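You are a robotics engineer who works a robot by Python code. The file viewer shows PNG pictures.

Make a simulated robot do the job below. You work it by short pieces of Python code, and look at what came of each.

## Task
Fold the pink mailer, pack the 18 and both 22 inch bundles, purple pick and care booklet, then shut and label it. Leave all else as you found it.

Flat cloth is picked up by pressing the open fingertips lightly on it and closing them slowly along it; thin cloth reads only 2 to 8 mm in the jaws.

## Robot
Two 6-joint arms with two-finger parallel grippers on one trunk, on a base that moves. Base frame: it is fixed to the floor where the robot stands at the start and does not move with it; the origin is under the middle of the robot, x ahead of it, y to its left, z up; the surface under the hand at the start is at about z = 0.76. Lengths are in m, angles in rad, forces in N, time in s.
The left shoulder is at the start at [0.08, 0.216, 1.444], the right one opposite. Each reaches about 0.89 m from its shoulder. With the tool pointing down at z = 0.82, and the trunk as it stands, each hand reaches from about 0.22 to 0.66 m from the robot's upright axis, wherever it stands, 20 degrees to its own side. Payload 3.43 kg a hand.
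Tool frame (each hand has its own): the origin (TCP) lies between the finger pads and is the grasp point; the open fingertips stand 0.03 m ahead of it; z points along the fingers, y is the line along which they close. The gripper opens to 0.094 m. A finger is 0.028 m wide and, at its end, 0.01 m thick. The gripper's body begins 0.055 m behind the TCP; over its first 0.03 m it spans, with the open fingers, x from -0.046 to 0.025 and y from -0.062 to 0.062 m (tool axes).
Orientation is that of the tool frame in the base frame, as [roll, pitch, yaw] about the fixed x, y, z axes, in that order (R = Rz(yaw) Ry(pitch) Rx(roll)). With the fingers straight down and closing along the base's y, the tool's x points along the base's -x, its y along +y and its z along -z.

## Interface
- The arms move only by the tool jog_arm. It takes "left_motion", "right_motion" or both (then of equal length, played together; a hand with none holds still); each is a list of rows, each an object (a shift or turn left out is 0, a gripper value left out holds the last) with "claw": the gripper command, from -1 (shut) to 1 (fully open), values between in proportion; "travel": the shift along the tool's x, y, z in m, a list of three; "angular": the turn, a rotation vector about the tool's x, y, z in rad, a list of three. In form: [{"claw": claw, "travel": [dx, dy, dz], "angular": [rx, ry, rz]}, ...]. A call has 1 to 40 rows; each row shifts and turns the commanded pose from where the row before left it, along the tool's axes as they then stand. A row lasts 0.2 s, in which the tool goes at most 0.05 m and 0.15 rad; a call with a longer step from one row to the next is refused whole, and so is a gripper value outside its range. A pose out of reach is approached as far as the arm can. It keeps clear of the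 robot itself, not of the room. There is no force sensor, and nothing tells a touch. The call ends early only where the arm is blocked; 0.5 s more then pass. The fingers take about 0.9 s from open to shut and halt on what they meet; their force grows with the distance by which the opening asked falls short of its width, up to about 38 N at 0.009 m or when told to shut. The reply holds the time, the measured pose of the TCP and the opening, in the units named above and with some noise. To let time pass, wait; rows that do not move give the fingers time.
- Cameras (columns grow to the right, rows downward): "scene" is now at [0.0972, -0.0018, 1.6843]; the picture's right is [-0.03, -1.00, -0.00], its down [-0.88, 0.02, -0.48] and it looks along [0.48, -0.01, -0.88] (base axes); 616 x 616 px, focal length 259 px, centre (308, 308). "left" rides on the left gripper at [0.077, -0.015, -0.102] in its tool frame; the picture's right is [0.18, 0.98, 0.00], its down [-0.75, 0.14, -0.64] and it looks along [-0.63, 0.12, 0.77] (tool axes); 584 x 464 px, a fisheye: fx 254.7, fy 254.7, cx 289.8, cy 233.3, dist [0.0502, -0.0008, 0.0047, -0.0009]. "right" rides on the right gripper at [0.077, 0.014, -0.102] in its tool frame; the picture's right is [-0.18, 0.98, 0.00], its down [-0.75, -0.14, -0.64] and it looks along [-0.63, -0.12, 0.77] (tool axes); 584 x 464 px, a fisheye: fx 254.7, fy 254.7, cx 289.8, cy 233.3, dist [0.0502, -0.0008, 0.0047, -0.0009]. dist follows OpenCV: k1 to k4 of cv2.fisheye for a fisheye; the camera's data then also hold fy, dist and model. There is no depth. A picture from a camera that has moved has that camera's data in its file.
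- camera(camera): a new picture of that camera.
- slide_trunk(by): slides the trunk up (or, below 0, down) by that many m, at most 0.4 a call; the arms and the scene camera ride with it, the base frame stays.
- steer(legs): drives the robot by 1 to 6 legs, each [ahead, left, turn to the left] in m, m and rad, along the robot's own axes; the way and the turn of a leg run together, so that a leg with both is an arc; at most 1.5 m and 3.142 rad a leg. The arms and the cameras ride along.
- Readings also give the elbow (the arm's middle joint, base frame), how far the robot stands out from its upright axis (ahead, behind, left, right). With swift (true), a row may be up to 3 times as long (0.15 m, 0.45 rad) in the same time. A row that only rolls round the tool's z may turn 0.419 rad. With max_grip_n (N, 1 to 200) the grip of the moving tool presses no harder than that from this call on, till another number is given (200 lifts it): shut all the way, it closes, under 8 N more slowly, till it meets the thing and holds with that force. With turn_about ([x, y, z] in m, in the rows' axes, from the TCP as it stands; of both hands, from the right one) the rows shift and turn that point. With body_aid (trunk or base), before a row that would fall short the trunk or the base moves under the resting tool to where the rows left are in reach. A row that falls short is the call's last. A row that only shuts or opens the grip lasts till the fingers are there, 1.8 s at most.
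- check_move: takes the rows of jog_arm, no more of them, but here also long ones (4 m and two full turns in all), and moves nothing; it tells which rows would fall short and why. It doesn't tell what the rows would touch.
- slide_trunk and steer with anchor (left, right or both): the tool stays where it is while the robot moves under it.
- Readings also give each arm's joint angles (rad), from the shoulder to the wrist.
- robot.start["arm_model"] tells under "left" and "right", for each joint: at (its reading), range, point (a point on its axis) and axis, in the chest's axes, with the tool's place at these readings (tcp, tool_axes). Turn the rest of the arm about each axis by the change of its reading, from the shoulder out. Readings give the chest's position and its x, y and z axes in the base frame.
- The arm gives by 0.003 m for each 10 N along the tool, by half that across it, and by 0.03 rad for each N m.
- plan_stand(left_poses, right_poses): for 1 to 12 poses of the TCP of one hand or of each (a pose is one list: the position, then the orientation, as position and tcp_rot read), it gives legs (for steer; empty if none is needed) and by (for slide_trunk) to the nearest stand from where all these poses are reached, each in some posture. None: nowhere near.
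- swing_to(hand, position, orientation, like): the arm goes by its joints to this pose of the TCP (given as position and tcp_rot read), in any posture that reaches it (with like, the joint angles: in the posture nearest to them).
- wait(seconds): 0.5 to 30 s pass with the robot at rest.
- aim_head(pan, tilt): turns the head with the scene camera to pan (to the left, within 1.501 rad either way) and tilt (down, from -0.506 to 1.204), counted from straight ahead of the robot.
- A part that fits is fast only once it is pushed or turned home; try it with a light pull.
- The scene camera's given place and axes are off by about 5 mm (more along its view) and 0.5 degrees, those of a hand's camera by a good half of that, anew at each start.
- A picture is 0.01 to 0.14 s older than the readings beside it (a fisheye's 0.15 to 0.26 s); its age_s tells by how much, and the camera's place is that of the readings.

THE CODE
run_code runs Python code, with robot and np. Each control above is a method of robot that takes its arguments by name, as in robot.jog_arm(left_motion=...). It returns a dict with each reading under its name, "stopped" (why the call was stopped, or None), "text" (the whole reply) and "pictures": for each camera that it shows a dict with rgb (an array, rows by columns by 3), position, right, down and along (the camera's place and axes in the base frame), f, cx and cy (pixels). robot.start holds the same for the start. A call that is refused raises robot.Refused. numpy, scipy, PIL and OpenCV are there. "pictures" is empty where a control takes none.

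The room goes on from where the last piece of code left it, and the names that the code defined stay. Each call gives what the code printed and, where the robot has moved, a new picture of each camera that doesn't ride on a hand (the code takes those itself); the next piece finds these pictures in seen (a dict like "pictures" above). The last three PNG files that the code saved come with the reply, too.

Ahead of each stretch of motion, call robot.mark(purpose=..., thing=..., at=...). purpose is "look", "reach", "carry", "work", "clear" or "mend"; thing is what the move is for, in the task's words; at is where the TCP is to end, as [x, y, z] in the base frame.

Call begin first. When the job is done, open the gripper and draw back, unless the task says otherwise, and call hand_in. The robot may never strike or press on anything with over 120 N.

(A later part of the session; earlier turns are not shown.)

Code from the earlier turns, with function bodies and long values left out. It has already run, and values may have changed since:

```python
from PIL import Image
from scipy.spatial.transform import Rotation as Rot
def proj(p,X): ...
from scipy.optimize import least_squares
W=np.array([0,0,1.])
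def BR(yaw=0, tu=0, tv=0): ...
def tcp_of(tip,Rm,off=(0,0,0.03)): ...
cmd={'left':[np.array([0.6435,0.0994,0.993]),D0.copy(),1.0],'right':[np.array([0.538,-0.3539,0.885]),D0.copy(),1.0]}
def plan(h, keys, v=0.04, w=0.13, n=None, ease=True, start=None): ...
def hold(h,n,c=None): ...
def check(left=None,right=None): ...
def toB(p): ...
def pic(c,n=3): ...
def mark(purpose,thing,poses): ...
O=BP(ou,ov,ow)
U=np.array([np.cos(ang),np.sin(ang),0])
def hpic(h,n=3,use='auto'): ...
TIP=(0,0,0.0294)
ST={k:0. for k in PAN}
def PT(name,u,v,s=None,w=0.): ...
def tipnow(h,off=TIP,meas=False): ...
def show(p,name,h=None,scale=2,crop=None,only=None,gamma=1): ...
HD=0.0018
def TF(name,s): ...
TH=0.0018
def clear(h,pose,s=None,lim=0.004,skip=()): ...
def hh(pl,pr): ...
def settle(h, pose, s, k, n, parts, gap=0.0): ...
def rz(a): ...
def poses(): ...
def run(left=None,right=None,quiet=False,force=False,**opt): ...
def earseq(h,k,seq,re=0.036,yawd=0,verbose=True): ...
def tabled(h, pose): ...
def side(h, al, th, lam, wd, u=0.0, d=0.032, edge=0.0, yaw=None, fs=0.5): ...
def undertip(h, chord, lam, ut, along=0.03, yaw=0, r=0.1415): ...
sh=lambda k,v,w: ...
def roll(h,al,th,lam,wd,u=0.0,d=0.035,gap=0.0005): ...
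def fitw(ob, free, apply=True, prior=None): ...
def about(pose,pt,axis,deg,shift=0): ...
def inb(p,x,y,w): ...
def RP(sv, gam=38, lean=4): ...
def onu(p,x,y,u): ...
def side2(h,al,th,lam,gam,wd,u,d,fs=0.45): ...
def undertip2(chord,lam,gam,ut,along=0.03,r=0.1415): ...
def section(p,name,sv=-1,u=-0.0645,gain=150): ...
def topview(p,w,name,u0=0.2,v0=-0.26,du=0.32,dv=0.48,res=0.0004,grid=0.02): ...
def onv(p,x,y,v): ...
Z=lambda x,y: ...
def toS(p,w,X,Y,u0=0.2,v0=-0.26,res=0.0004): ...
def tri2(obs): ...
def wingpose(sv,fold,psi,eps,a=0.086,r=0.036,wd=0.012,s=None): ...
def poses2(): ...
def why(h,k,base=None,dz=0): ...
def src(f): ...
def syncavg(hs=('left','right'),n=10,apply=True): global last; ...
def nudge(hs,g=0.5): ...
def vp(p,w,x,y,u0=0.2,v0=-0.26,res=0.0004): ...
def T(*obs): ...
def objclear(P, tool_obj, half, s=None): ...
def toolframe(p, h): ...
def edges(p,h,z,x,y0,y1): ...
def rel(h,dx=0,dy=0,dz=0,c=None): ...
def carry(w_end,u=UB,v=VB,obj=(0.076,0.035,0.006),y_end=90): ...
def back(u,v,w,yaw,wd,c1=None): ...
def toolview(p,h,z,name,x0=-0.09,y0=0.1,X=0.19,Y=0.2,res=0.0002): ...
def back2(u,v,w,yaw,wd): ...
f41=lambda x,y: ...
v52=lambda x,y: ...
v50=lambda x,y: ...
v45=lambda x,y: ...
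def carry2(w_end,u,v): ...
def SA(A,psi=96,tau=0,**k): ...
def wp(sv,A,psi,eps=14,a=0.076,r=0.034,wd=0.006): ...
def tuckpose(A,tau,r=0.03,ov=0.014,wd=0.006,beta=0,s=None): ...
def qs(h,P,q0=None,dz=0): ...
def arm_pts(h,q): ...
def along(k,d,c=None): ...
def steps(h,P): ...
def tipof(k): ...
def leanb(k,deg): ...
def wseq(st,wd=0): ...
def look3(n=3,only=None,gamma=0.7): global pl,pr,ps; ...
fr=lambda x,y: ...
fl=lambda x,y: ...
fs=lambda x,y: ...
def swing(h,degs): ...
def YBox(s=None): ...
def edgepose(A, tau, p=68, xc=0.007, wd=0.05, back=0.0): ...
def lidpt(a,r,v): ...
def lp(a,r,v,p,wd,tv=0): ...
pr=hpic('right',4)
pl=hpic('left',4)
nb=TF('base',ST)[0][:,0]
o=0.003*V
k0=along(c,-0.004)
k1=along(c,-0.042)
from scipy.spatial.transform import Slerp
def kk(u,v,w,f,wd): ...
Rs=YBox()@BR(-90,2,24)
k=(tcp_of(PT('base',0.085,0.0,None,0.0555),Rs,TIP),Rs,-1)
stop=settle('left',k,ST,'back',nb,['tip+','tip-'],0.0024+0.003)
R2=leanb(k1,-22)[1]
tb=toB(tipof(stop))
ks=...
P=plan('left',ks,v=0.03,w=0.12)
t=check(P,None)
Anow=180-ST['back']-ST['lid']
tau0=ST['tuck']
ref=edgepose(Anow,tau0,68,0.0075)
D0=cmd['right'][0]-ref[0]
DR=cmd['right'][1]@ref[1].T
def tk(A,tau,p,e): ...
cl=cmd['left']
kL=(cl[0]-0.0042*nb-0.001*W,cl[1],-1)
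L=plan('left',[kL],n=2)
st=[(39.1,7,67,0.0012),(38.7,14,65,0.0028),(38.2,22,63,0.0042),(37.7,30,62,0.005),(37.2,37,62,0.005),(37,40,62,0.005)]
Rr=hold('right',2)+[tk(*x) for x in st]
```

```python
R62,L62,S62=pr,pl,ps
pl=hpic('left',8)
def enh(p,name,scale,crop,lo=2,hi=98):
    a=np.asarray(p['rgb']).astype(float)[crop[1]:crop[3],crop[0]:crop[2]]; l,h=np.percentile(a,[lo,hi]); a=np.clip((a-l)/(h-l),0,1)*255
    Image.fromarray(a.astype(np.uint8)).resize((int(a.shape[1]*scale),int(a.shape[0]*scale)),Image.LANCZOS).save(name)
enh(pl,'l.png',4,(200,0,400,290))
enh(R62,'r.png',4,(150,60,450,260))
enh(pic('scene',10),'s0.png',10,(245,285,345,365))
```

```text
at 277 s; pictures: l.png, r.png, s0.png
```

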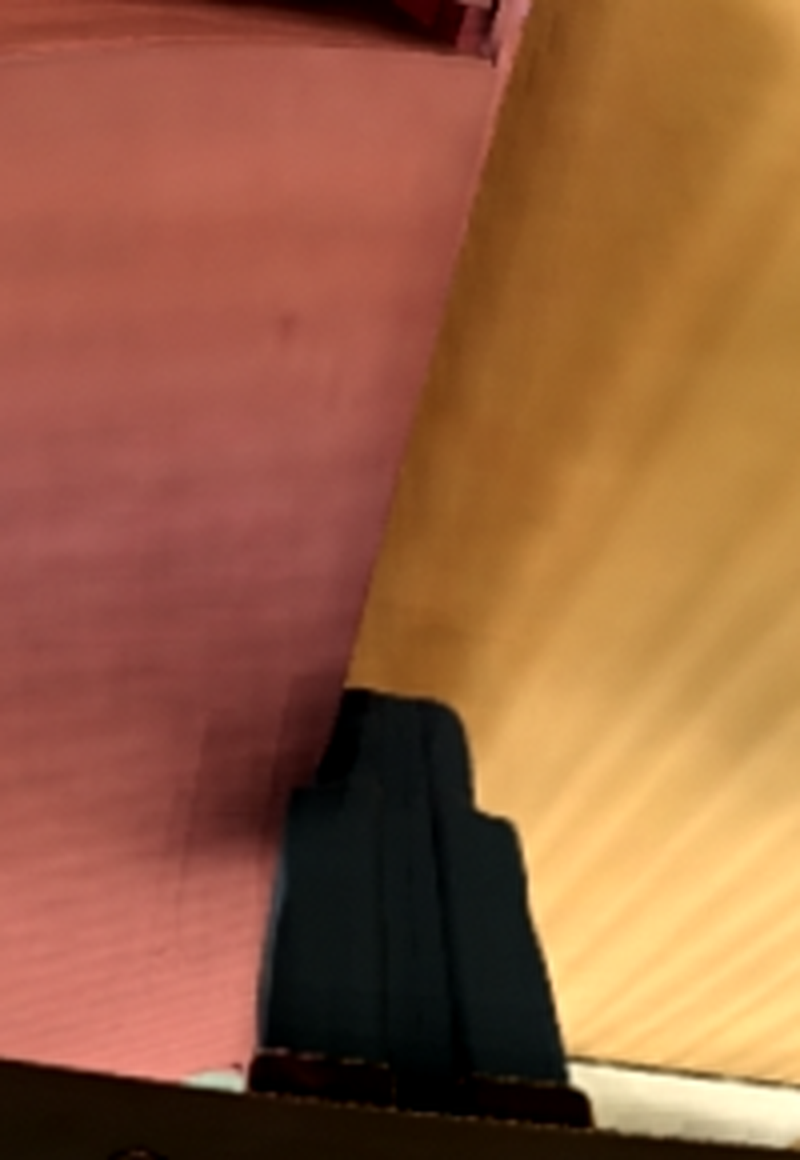

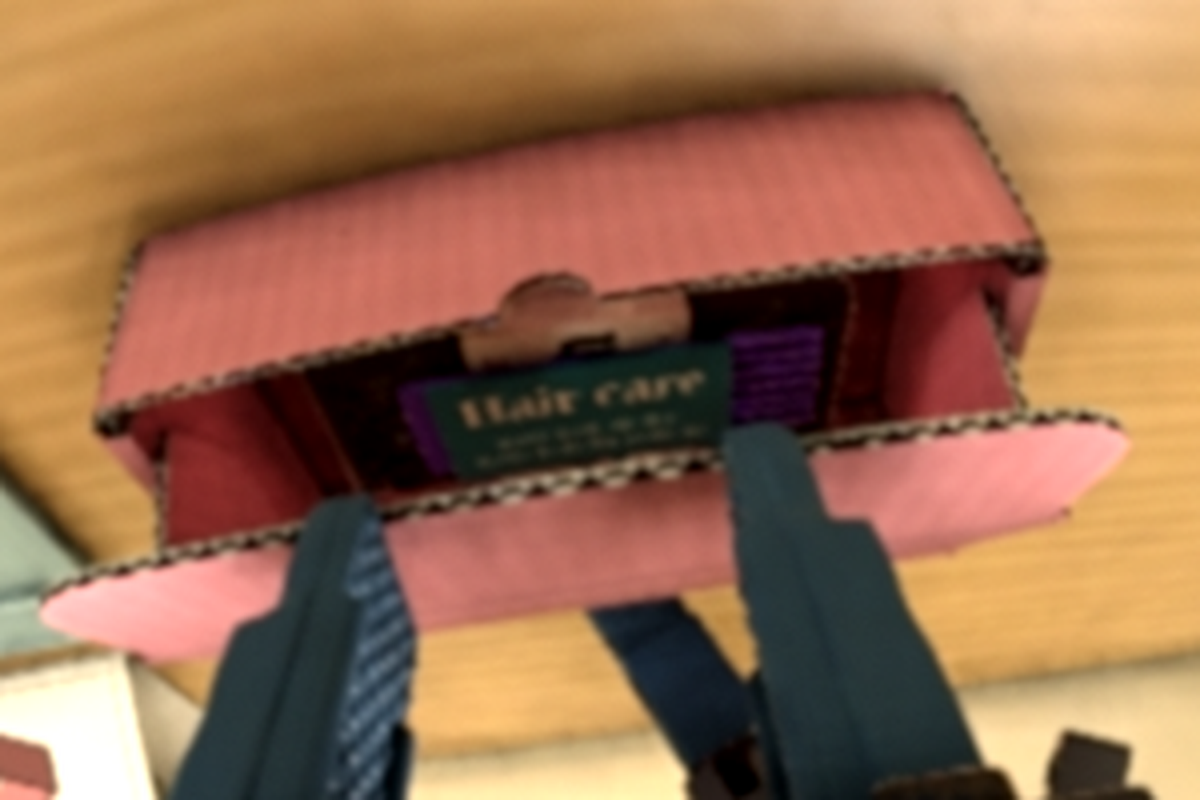

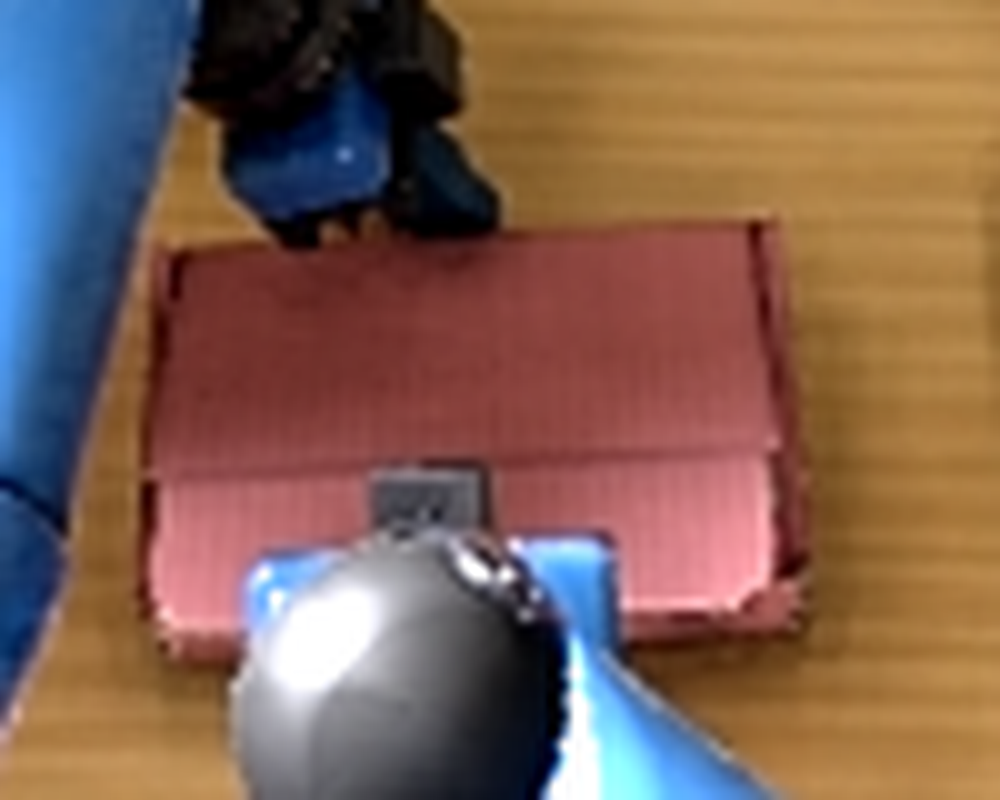

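```python
fr=lambda x,y:(150+x/4,60+y/4); fl=lambda x,y:(200+x/4,y/4); fs=lambda x,y:(245+x/10,285+y/10)
S63=pic('scene',10); R63=hpic('right',4,use='meas'); L63=hpic('left',4,use='meas')
ob=[(R63,'front',-0.135,-0.11,*fr(100,422),-TH/2),(R63,'front',-0.135,0.11,*fr(1040,252),-TH/2),(R63,'front',-0.0675,-0.11,*fr(138,245),-TH/2),(R63,'front',-0.0675,0.11,*fr(955,96),-TH/2),
(R63,'front',-0.135,-0.011,*fr(498,317),-TH/2),(R63,'front',-0.135,0.011,*fr(598,298),-TH/2),
(R63,'lid',0.265,0.103,*fr(1070,514),-TH),(S63,'lid',0.265,0.103,*fs(146,480),-TH),(S63,'lid',0.265,-0.103,*fs(780,444),-TH),
(L63,'lid',0.135,0.103,*fl(497,67),-TH),(L63,'lid',0.135,-0.103,*fl(243,1066),-TH),(S63,'lid',0.135,0.103,*fs(186,250),-TH),(S63,'lid',0.135,-0.103,*fs(750,222),-TH),
(R63,'tuck',0.329,0.0,*fr(560,481),-TH/2)]
fitw(ob,['du','dv','yaw','lid','back','front','tuck'],prior={'back':(88,1.5),'front':(85,1)})
print('A',180-ST['back']-ST['lid'],np.round(toB(PT('lid',0.135,0,ST,-HD)),4),np.round(toB(PT('front',-0.135,0.05)),4))
t,Rm=toolframe(R63,'right'); print('edge in tool',np.round(Rm.T@(PT('tuck',0.329,0,ST,-TH/2)-t),4))
show(R63,'r.png',scale=4,crop=(150,60,450,260),only=['front','wL','wR','lid','tuck'],gamma=.7); show(L63,'l.png','left',scale=2,only=['back','lid','tuck'],gamma=.7); show(S63,'s0.png',scale=10,crop=(245,285,345,365),only=['front','lid','tuck'],gamma=.7)
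```

```text
{'du': 0.0303, 'dv': -0.0644, 'yaw': 0.2236, 'lid': 59.3472, 'back': 93.7803, 'front': 86.4191, 'tuck': 9.7933} res [-1.3 -3.2 -1.2  0.   1.2 -2.6 -3.5 -0.6  0.3  0.4  0.3  0.9  1.1  0.4
 -0.3  0.4 -0.3  2.2  2.1 -1.5 -1.2 -2.6  0.4  0.6  0.3  1.8 -3.5  0.5
  3.9  1.4]
A 26.872567478814005 [ 0.0933 -0.0642  0.066 ] [-0.0398 -0.0147  0.0661]
edge in tool [ 0.0112 -0.0001  0.0276]
at 277 s; pictures: r.png, l.png, s0.png
```

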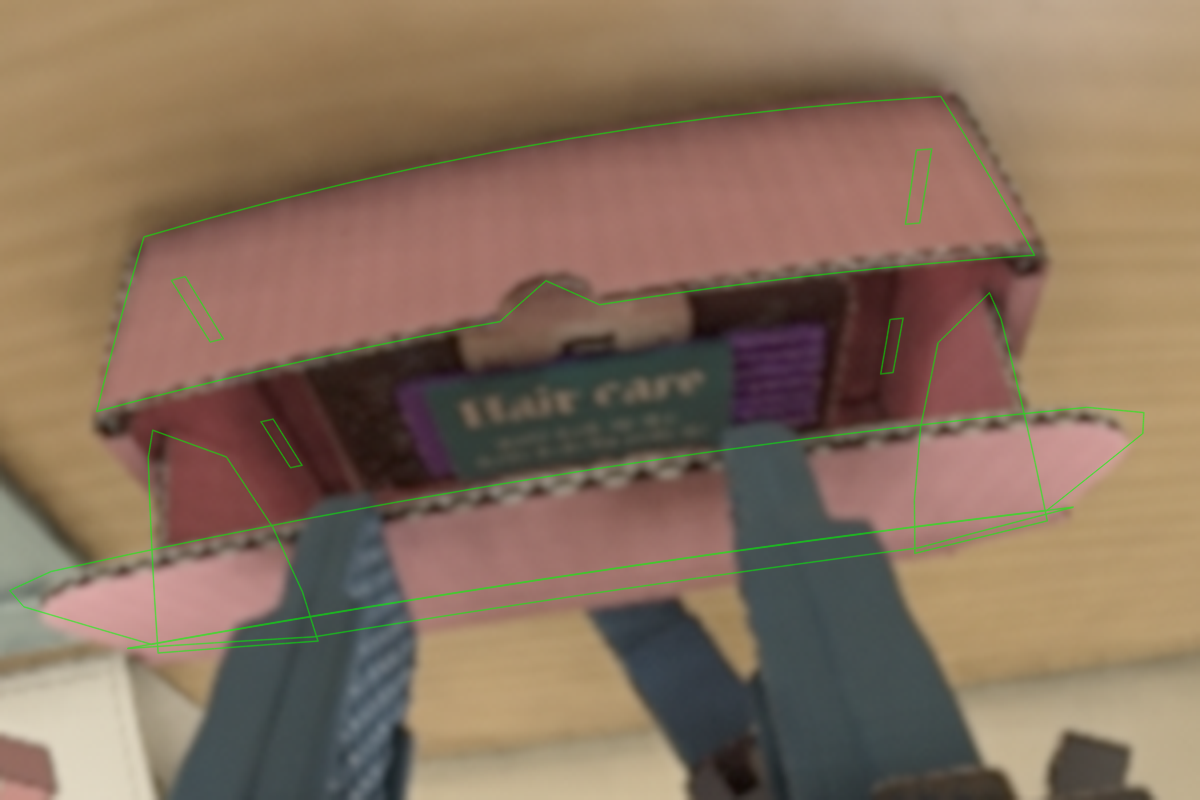

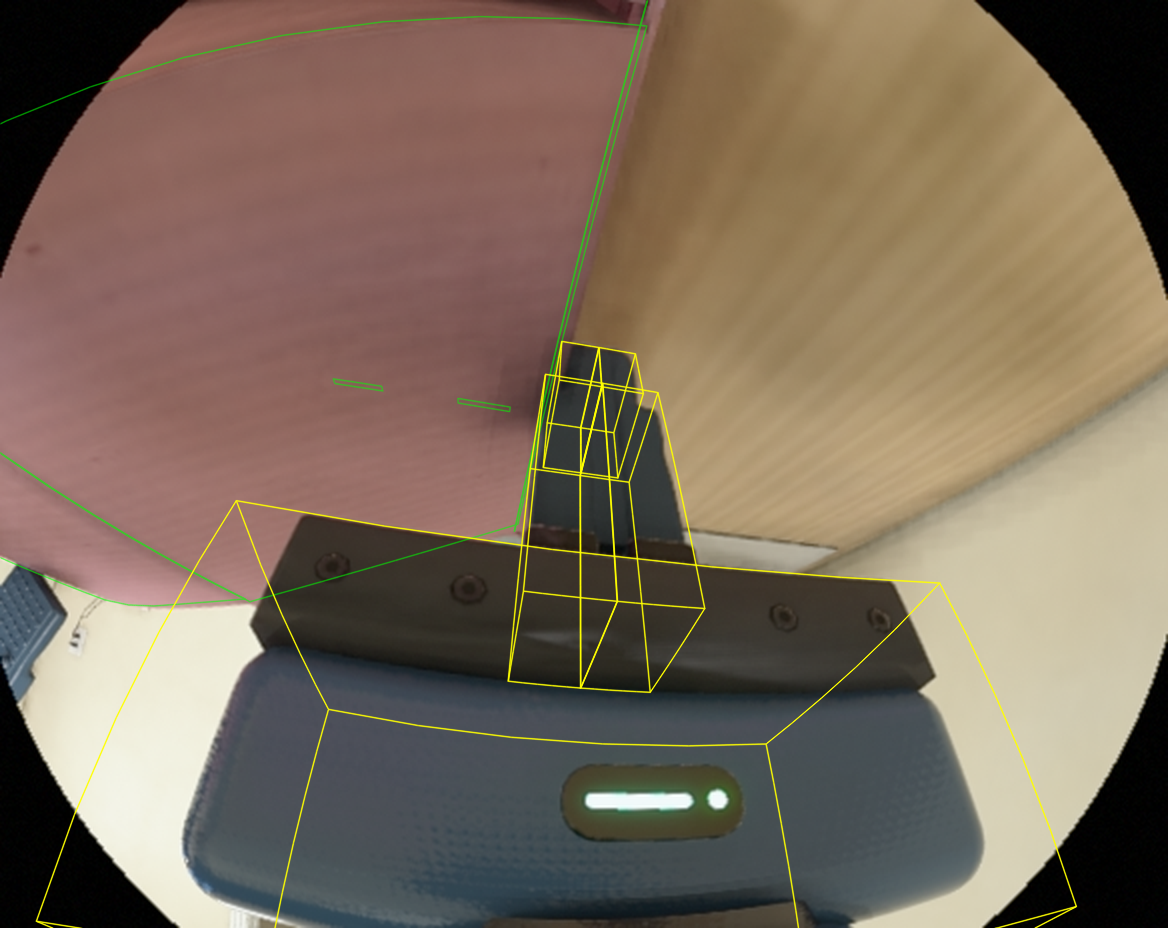

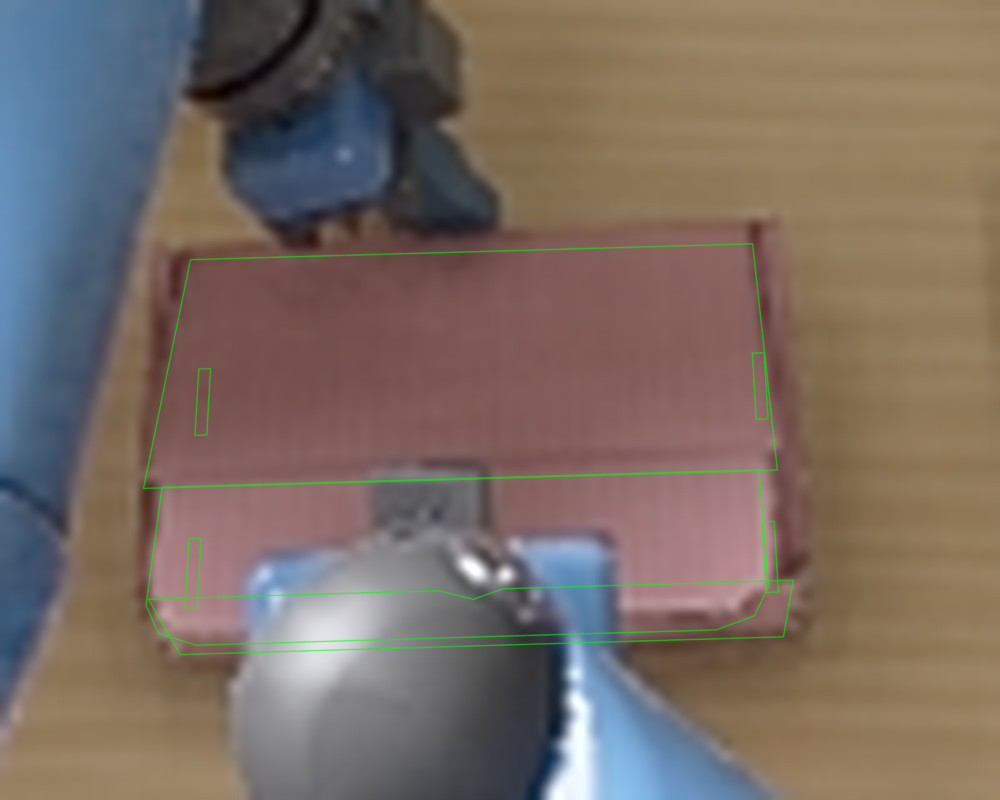

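```python
ob2=[o for o in ob if o[0] is not L63]+[(S63,'tuck',0.329,-0.08,*fs(735,607),-TH),(R63,'tuck',0.324,-0.092,*fr(42,600),-TH/2),(R63,'tuck',0.324,0.092,*fr(1120,424),-TH/2)]
def fitx(ob,free,extra):
    def f(x):
        s=dict(ST); s.update(zip(free,x))
        return np.concatenate([proj(o[0],PT(o[1],o[2],o[3],s,o[6]))-[o[4],o[5]] for o in ob]+[np.array(extra(s))])
    r=least_squares(f,[ST.get(k,0) for k in free],x_scale=[0.001 if k in('du','dv','dw') else 1 for k in free])
    print({k:round(float(x),4) for k,x in zip(free,r.x)},'res',np.round(r.fun,1)); ST.update(zip(free,[float(x) for x in r.x]))
t,Rm=toolframe(R63,'right')
fitx(ob2,['du','dv','yaw','lid','back','front','tuck'],lambda s:[(s['back']-88.5)/1.5,(s['front']-85)/1,((Rm.T@(PT('tuck',0.329,0,s,-TH/2)-t))[2]-0.032)/0.001])
print('A',180-ST['back']-ST['lid'],np.round(toB(PT('lid',0.135,0,ST,-HD)),4),np.round(toB(PT('front',-0.135,0.05)),4),'edge in tool',np.round(Rm.T@(PT('tuck',0.329,0,ST,-TH/2)-t),4))
print('left tip in back wall frame',np.round(TF('back',ST)[0].T@(tipnow('left',meas=True)-TF('back',ST)[1]),4))
show(R63,'r.png',scale=4,crop=(150,60,450,260),only=['front','wL','wR','lid','tuck'],gamma=.7); show(L63,'l.png','left',scale=2,only=['back','lid','tuck'],gamma=.7); show(S63,'s0.png','left',scale=10,crop=(245,285,345,365),only=['front','lid','tuck'],gamma=.7)
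```

```text
{'du': 0.0318, 'dv': -0.063, 'yaw': 0.9196, 'lid': 66.6257, 'back': 88.1729, 'front': 85.4367, 'tuck': 8.3017} res [ 0.1 -2.4 -0.4 -0.8  2.8 -1.  -2.9 -0.5  1.   0.6  0.9  1.  -0.9  0.3
 -0.3 -0.6 -0.7  0.4 -0.1 -1.1 -0.5 -0.4 -2.1  1.7 -2.   0.1 -0.9 -0.5
  2.  -0.8 -0.2  0.4  1.6]
A 25.20137735391205 [ 0.1014 -0.0619  0.0661] [-0.0401 -0.0141  0.066 ] edge in tool [ 0.0071 -0.0001  0.0336]
left tip in back wall frame [ 0.1264  0.0003 -0.005 ]
at 277 s; pictures: r.png, l.png, s0.png
```

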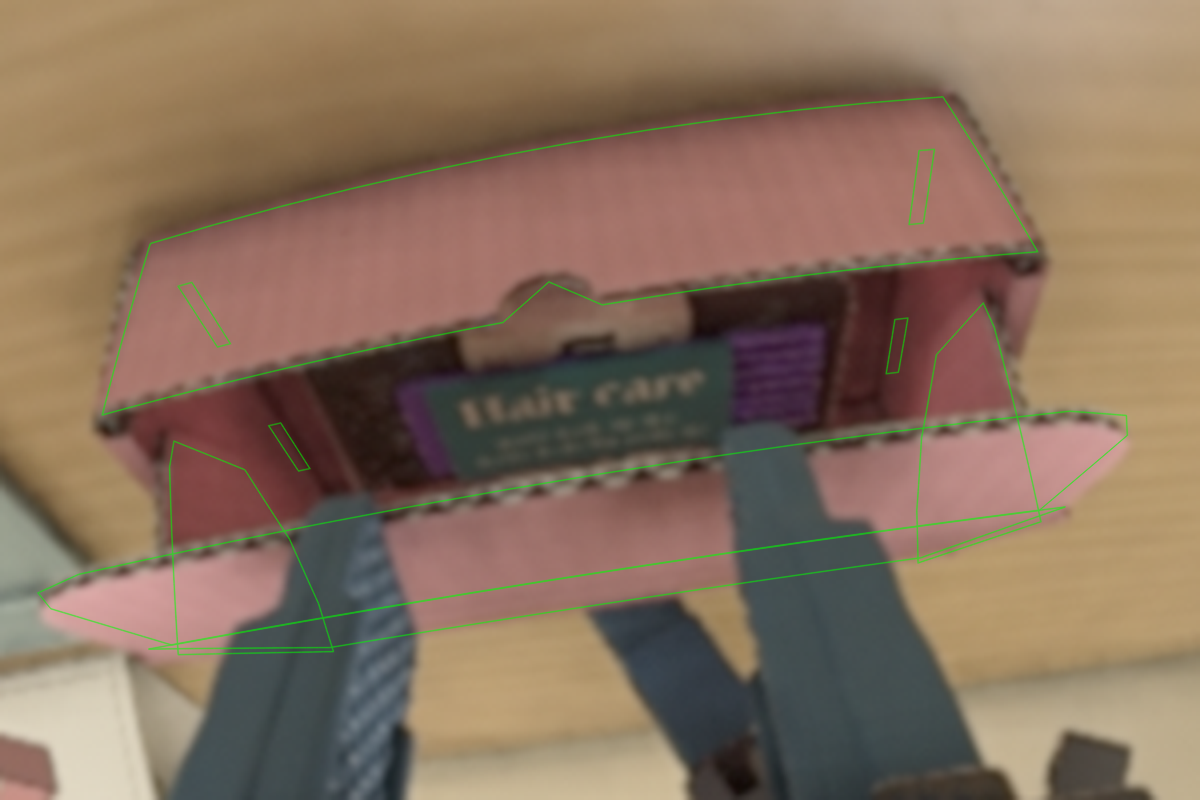

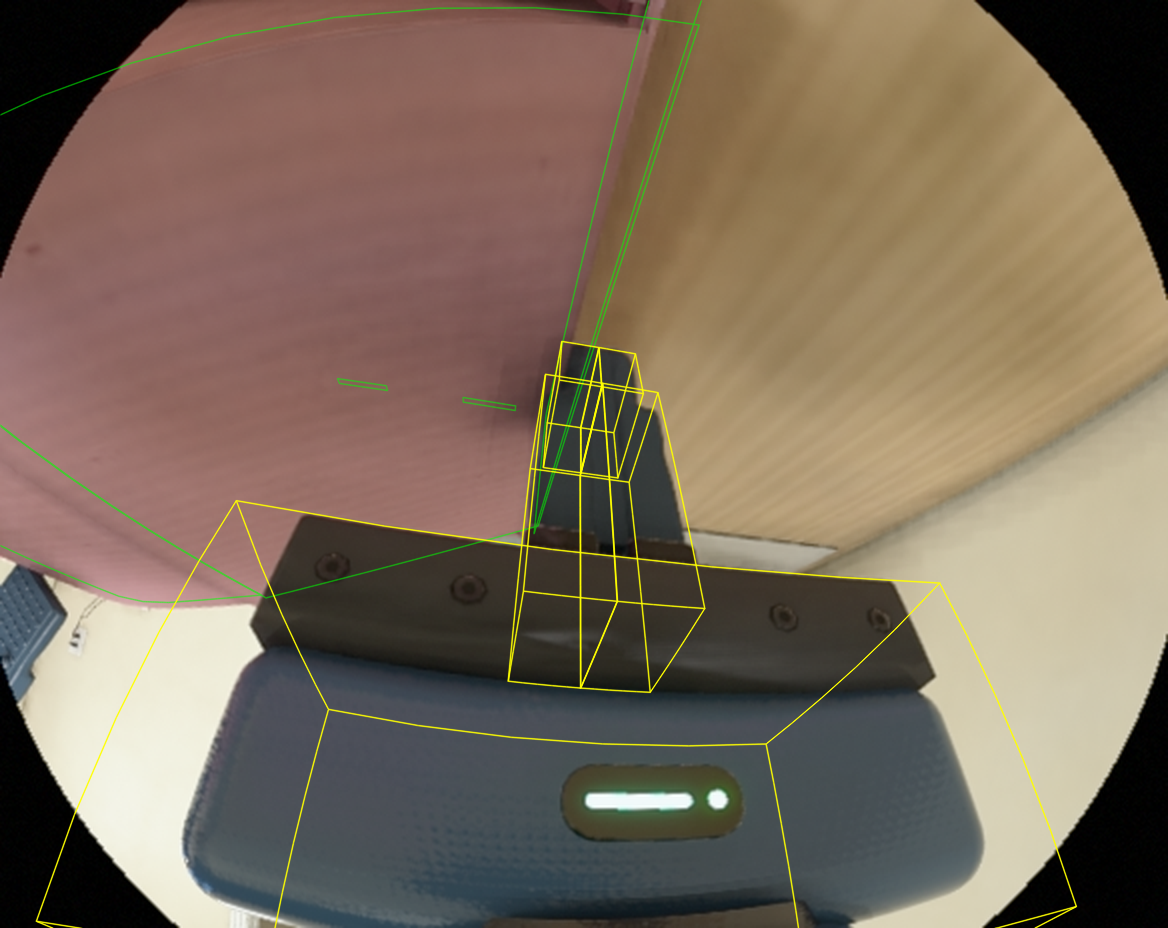

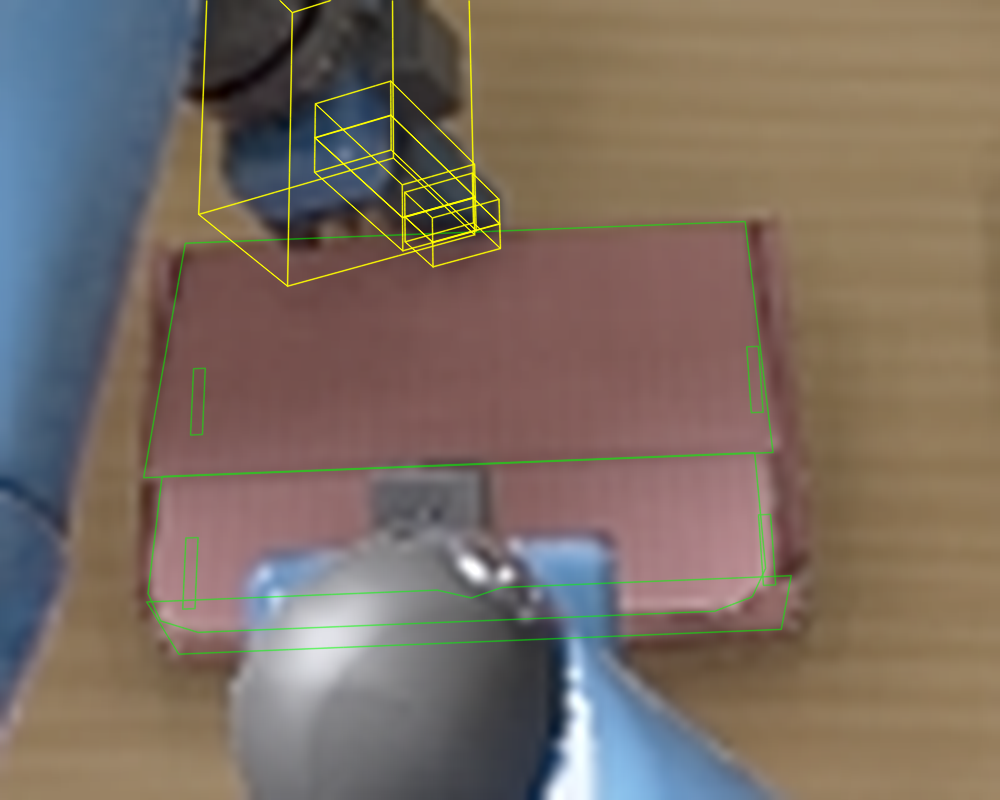

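```python
ST['du']-=0.0012; ST['lid']-=0.4; ST['tuck']=9
Anow=180-ST['back']-ST['lid']; print(Anow)
ref=edgepose(Anow,9,62,0.0075); D0=cmd['right'][0]-ref[0]; DR=cmd['right'][1]@ref[1].T; print('offset',np.round(toB(O+D0),4))
st=[(25.3,12,58,0),(25,17,51,-0.0003),(24.8,23,44,-0.0008),(24.8,29,38,-0.0014),(25,34,34,-0.002),(25,36,33,-0.002)]
Rr=[tk(*x) for x in st]
print(steps('right',Rr),[np.round(toB(tipof(q)),4).tolist() for q in Rr],tabled('right',Rr[-1]),clear('right',Rr[-1],SA(25,87,36),0.01,skip=('tuck',)))
cl=cmd['left']; L=plan('left',[(cl[0]-0.002*W,cl[1],-1)],n=2)
run(L,Rr)
ST.update(SA(25,87,36))
def look4(only=['front','wL','wR','lid','tuck']):
    global pr,pl,ps
    pr=hpic('right',4,use='meas'); show(pr,'r.png',scale=3.5,crop=(130,30,470,300),only=only,gamma=.7)
    pl=hpic('left',3,use='meas'); show(pl,'l.png',scale=1.6,only=['lid','tuck'],gamma=.7)
    ps=pic('scene',6); show(ps,'s0.png',scale=10,crop=(245,285,345,365),only=only,gamma=.7)
look4()
```

```text
25.601377353912056
offset [ 0.0047 -0.0006 -0.0023]
(np.float64(0.01), 0.122) [[-0.0705, -0.0653, 0.1398], [-0.0729, -0.0653, 0.134], [-0.0749, -0.0653, 0.1274], [-0.076, -0.0653, 0.1212], [-0.0762, -0.0653, 0.1168], [-0.0759, -0.0653, 0.1146]] (102.1, 'cam') {}
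Traceback (most recent call last):
  File "code185", line 8, in <module>
    run(L,Rr)
    ~~~^^^^^^
  File "code77", line 4, in run
    if 'fall short' in t and not force: raise RuntimeError(t)
                                        ^^^^^^^^^^^^^^^^^^^^^
RuntimeError: right hand would fall short: row 4, 5 (row 4: the arm would meet the robot's body; short by 0.009 m and 0.105 rad; no clear posture reaches the last pose from here; it does with the base 0.0 m ahead and 0.1 to the left; it does with the tool turned by [-0.035, 0.262, 0.0] rad about the base axes; with body_aid the robot looks for a place from which the rows are in reach)
at 277 s; pictures: scene
```

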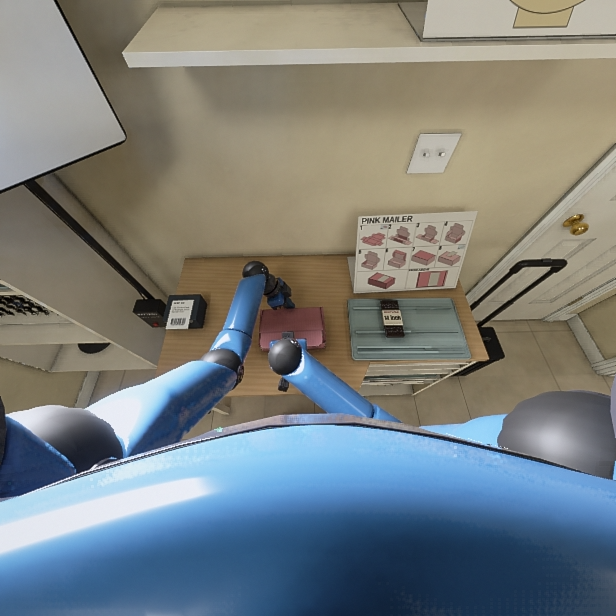

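```python
st=[(25.4,12,59,0),(25.1,17,54,-0.0005),(24.9,23,50,-0.0012),(24.7,30,48,-0.0022),(24.6,37,47,-0.003),(24.5,43,47,-0.0036),(24.5,45,47,-0.0038)]
Rr=[tk(*x) for x in st]
print(check(None,Rr+[tk(24.5,60,47,-0.004),tk(24.5,72,47,-0.004),tk(28,84,52,-0.004),tk(32,95,60,-0.004),tk(30,102,72,-0.004),tk(24,100,86,-0.004)]))
cl=cmd['left']; L=plan('left',[(cl[0]-0.002*W,cl[1],-1)],n=2)
run(L,Rr)
ST.update(SA(24.5,87,45))
def look4(only=['front','wL','wR','lid','tuck']):
    global pr,pl,ps
    pr=hpic('right',4,use='meas'); show(pr,'r.png',scale=3.5,crop=(130,30,470,300),only=only,gamma=.7)
    pl=hpic('left',3,use='meas'); show(pl,'l.png',scale=1.6,only=['lid','tuck'],gamma=.7)
    ps=pic('scene',6); show(ps,'s0.png',scale=10,crop=(245,285,345,365),only=only,gamma=.7)
look4()
```

```text
every row is in reach
left tip(box) [ 0.1065 -0.0618  0.0564] meas-cmd [0.0048 0.0018 0.0031] rot err [-0.  -1.1  0.4] w 0.0 q [-0.14  0.4   0.    1.08  0.42 -1.43 -1.45]
right tip(box) [-0.0754 -0.0662  0.1037] meas-cmd [-0.0025 -0.001   0.0007] rot err [-0.1  0.7  0.3] w 0.0505 q [-1.07 -0.16  0.    1.8  -0.65 -1.28  1.12]
chest [0.0724, -0.0655, 1.4193] t 278.8
at 279 s; pictures: scene, r.png, l.png, s0.png
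```

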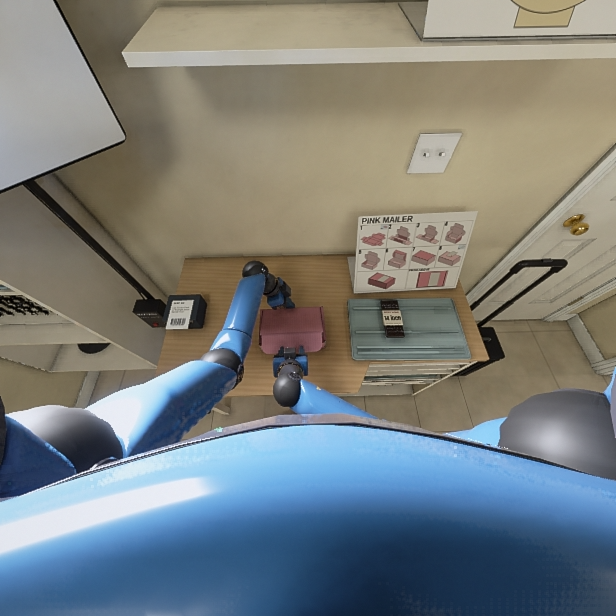

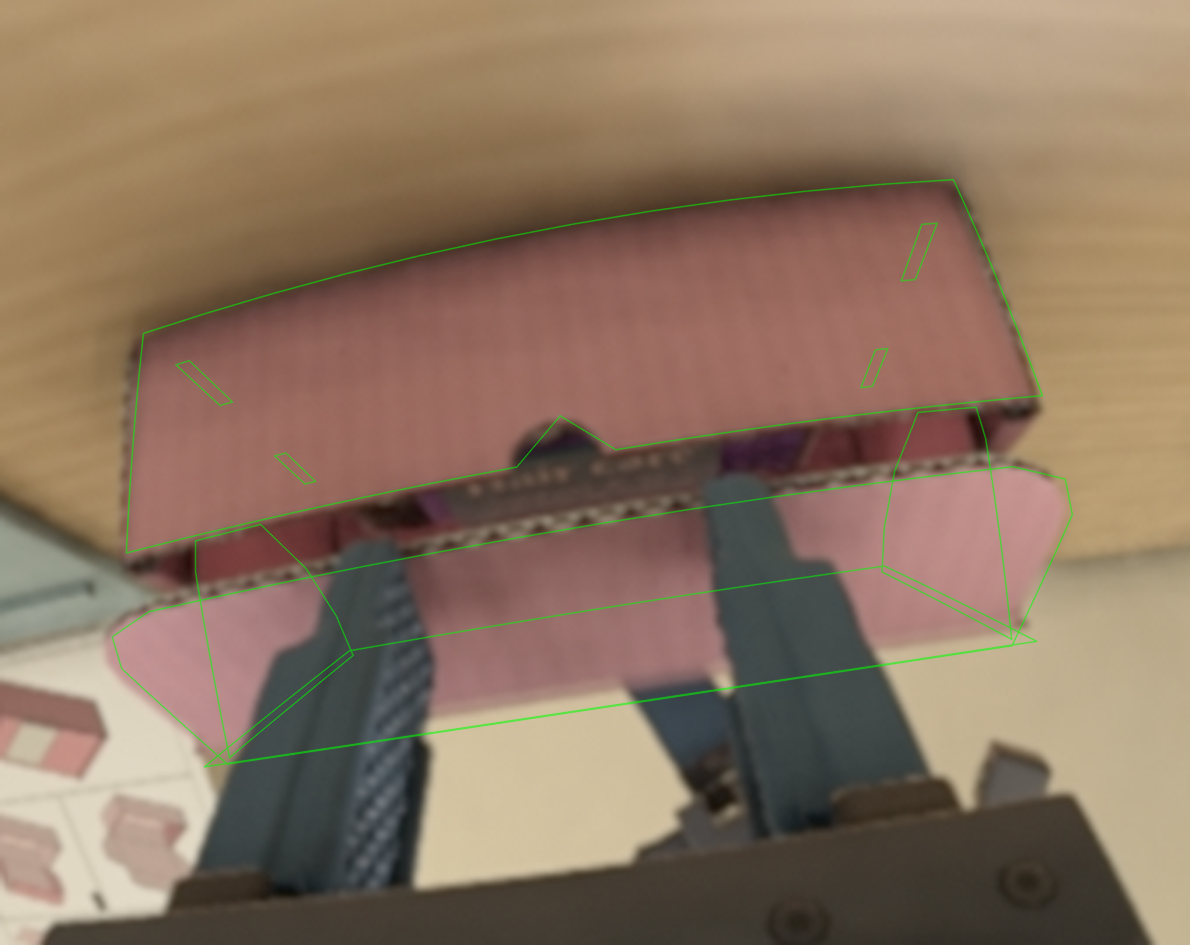

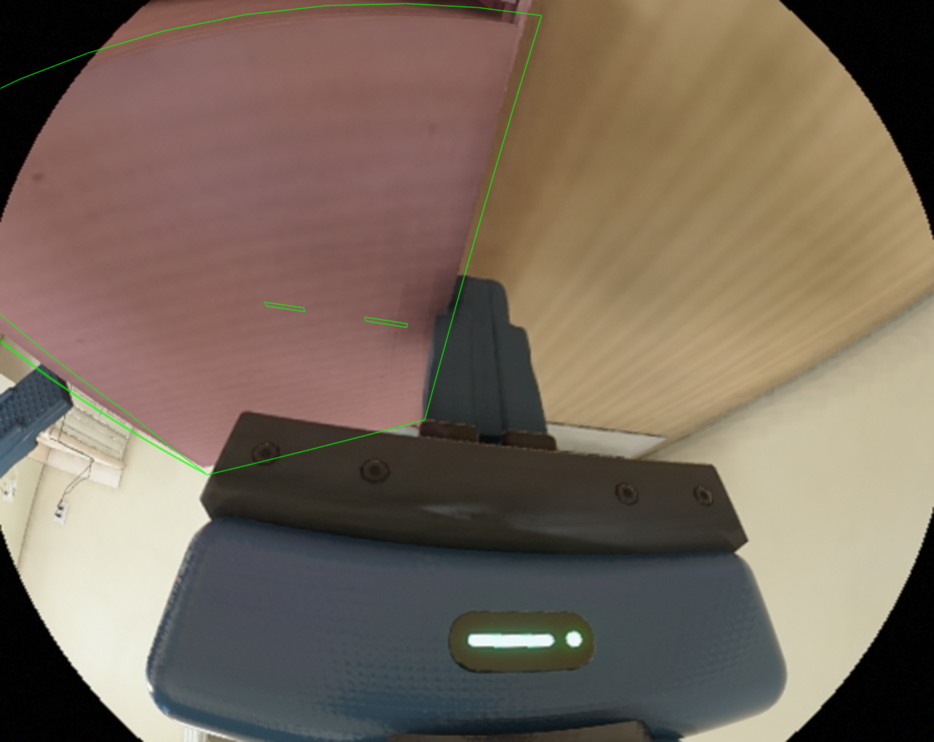

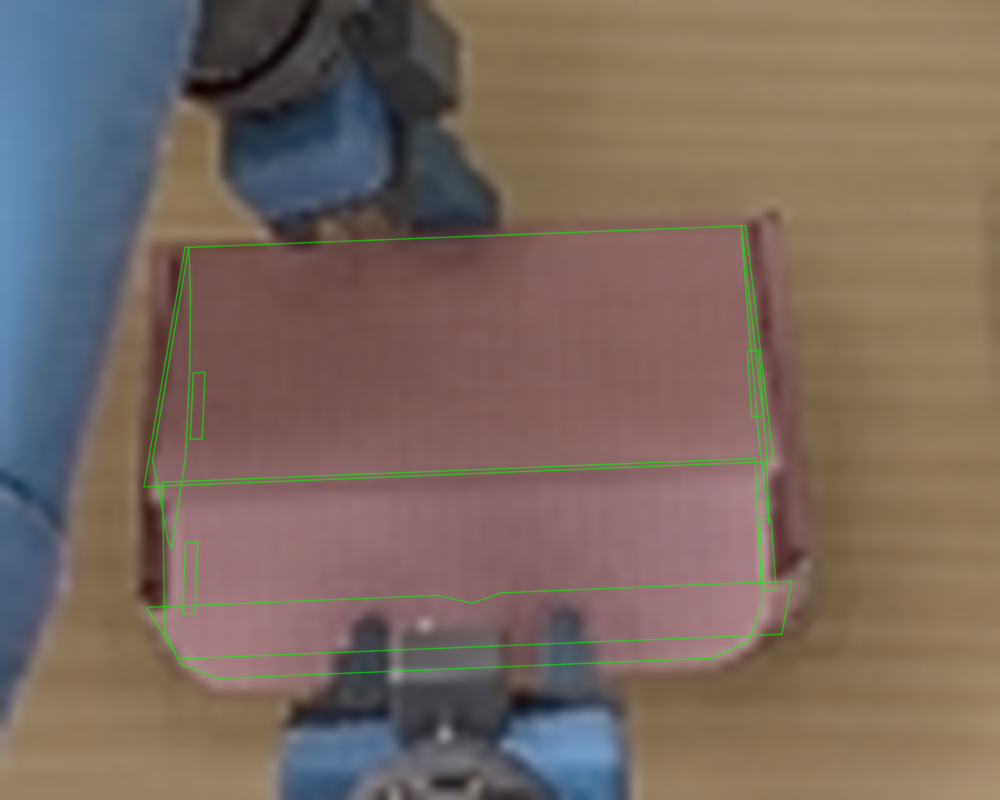

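```python
R64,L64,S64=pr,pl,ps
fr=lambda x,y:(130+x/3.5,30+y/3.5); fs=lambda x,y:(245+x/10,285+y/10)
ob=[(R64,'front',-0.135,-0.11,*fr(128,566),-TH/2),(R64,'front',-0.135,0.11,*fr(1036,405),-TH/2),(R64,'front',-0.0675,-0.11,*fr(135,340),-TH/2),(R64,'front',-0.0675,0.11,*fr(958,188),-TH/2),
(R64,'front',-0.135,-0.011,*fr(514,466),-TH/2),(R64,'front',-0.135,0.011,*fr(612,447),-TH/2),
(R64,'lid',0.265,0.103,*fr(1027,625),-TH),(R64,'lid',0.265,-0.103,*fr(196,750),-TH),(S64,'lid',0.265,0.103,*fs(148,497),-TH),(S64,'lid',0.265,-0.103,*fs(782,466),-TH),
(S64,'lid',0.135,0.103,*fs(186,246),-TH),(S64,'lid',0.135,-0.103,*fs(750,218),-TH),(R64,'tuck',0.329,0.0,*fr(560,523),-TH/2),(S64,'tuck',0.329,0.08,*fs(222,692),-TH/2),(S64,'tuck',0.329,-0.08,*fs(715,668),-TH/2)]
t,Rm=toolframe(R64,'right')
fitx(ob,['du','dv','yaw','lid','back','front','tuck'],lambda s:[(s['back']-88.5)/1.5,(s['front']-85)/1,((Rm.T@(PT('tuck',0.329,0,s,-TH/2)-t))[2]-0.031)/0.0015])
def state():
    print('A',round(180-ST['back']-ST['lid'],1),'tau',round(ST['tuck'],1),'hinge',np.round(toB(PT('lid',0.135,0,ST,-HD)),4),'wall top',np.round(toB(PT('front',-0.135,0.0)),4),'flap tip',np.round(toB(PT('tuck',0.329,0,ST,-TH)),4),'in tool',np.round(Rm.T@(PT('tuck',0.329,0,ST,-TH/2)-t),4))
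state()
show(R64,'r.png',scale=3.5,crop=(130,30,470,300),only=['front','lid','tuck'],gamma=.7)
```

```text
{'du': 0.0328, 'dv': -0.0642, 'yaw': 0.5024, 'lid': 69.2586, 'back': 89.1228, 'front': 85.7351, 'tuck': 37.0995} res [-0.6 -3.3 -0.  -1.3  2.  -1.5 -2.6 -1.   0.3  1.2  0.3  1.8  0.8 -0.3
  0.3 -0.   0.1 -0.5 -0.6  0.5  0.3 -0.7  0.   0.3 -0.8  0.3 -0.3 -0.5
 -0.1  0.2  0.4  0.7  0.6]
A 21.6 tau 37.1 hinge [ 0.1013 -0.0636  0.0661] wall top [-0.0379 -0.0648  0.0661] flap tip [-0.0812 -0.0652  0.0969] in tool [0.0093 0.0011 0.0319]
at 279 s; pictures: r.png
```

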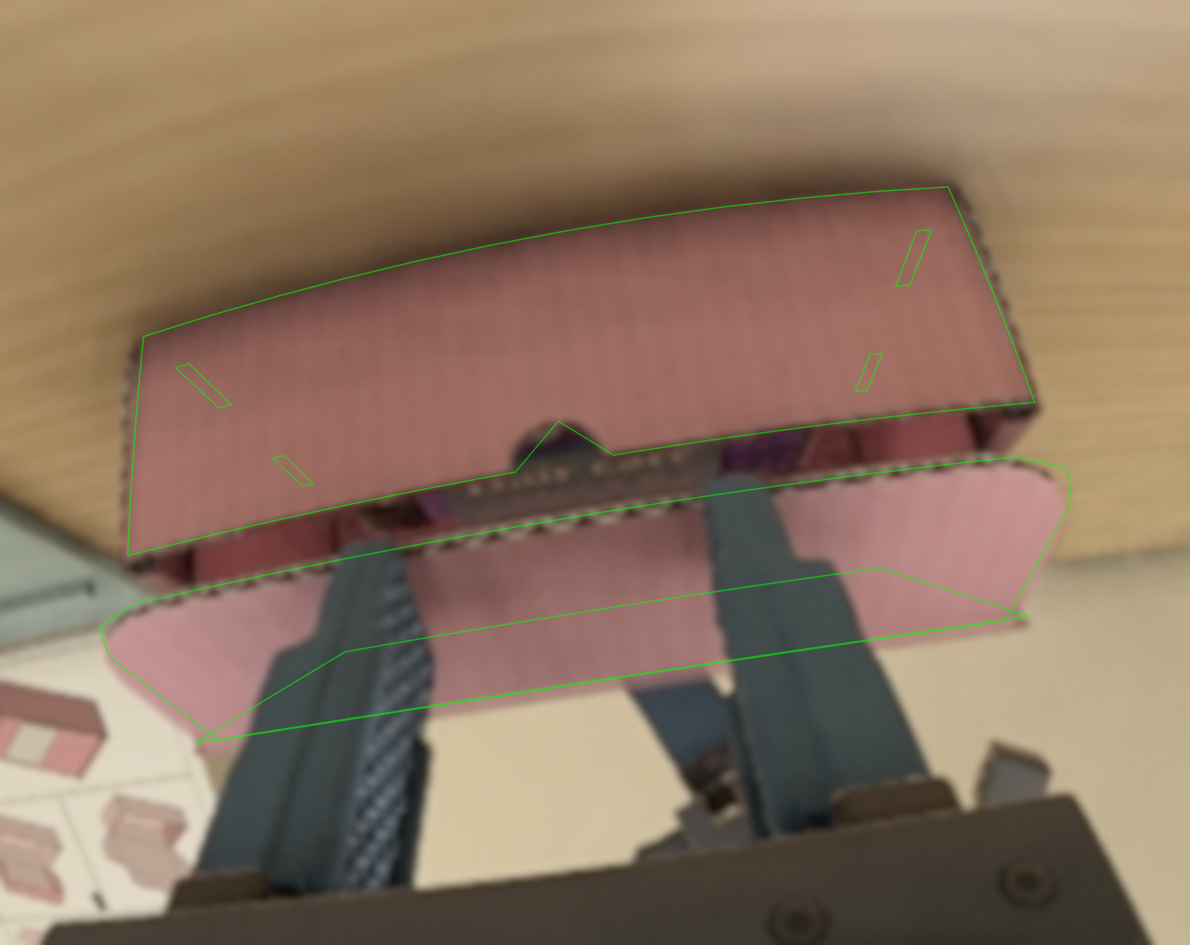

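```python
XC=0.009
def rebase(p):
    global D0,DR
    An=180-ST['back']-ST['lid']; ref=edgepose(An,ST['tuck'],p,XC); D0=cmd['right'][0]-ref[0]; DR=cmd['right'][1]@ref[1].T; print('offset',np.round(toB(O+D0),4))
def tk(A,tau,p,e=0):
    k=edgepose(A,tau,p,XC); d=YBox()@(np.cos(np.radians(A+5))*U-np.sin(np.radians(A+5))*W)
    return (k[0]+D0+e*d,DR@k[1],k[2])
rebase(47)
st=[(21.6,40,47),(21.7,47,47),(21.9,55,47),(22.1,63,47),(22.4,70,47),(22.8,73,47)]
Rr=[tk(*x) for x in st]
print(steps('right',Rr),[np.round(toB(tipof(q)),4).tolist() for q in Rr],tabled('right',Rr[-1]),clear('right',Rr[-1],SA(22.8,87,73),0.015,skip=('tuck',)))
run(None,Rr)
ST.update(SA(22.8,87,73)); look4()
```

```text
offset [ 0.0036 -0.0003 -0.0008]
(np.float64(0.008), 0.0) [[-0.0721, -0.0653, 0.1006], [-0.069, -0.0653, 0.0937], [-0.0645, -0.0652, 0.0865], [-0.059, -0.0652, 0.0801], [-0.0549, -0.0651, 0.0765], [-0.0532, -0.0651, 0.0761]] (67.9, 'tip+') {}
left tip(box) [ 0.105  -0.0623  0.0574] meas-cmd [0.0035 0.0013 0.0041] rot err [-0.1 -0.7  0.2] w 0.0 q [-0.14  0.4   0.    1.08  0.42 -1.44 -1.45]
right tip(box) [-0.0534 -0.0656  0.0762] meas-cmd [-0.0006 -0.0005  0.0006] rot err [-0.1  0.1  0.2] w 0.0505 q [-1.01 -0.13  0.    1.67 -0.66 -1.17  1.14]
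chest [0.0718, -0.0652, 1.4186] t 280.4
at 280 s; pictures: scene, r.png, l.png, s0.png
```

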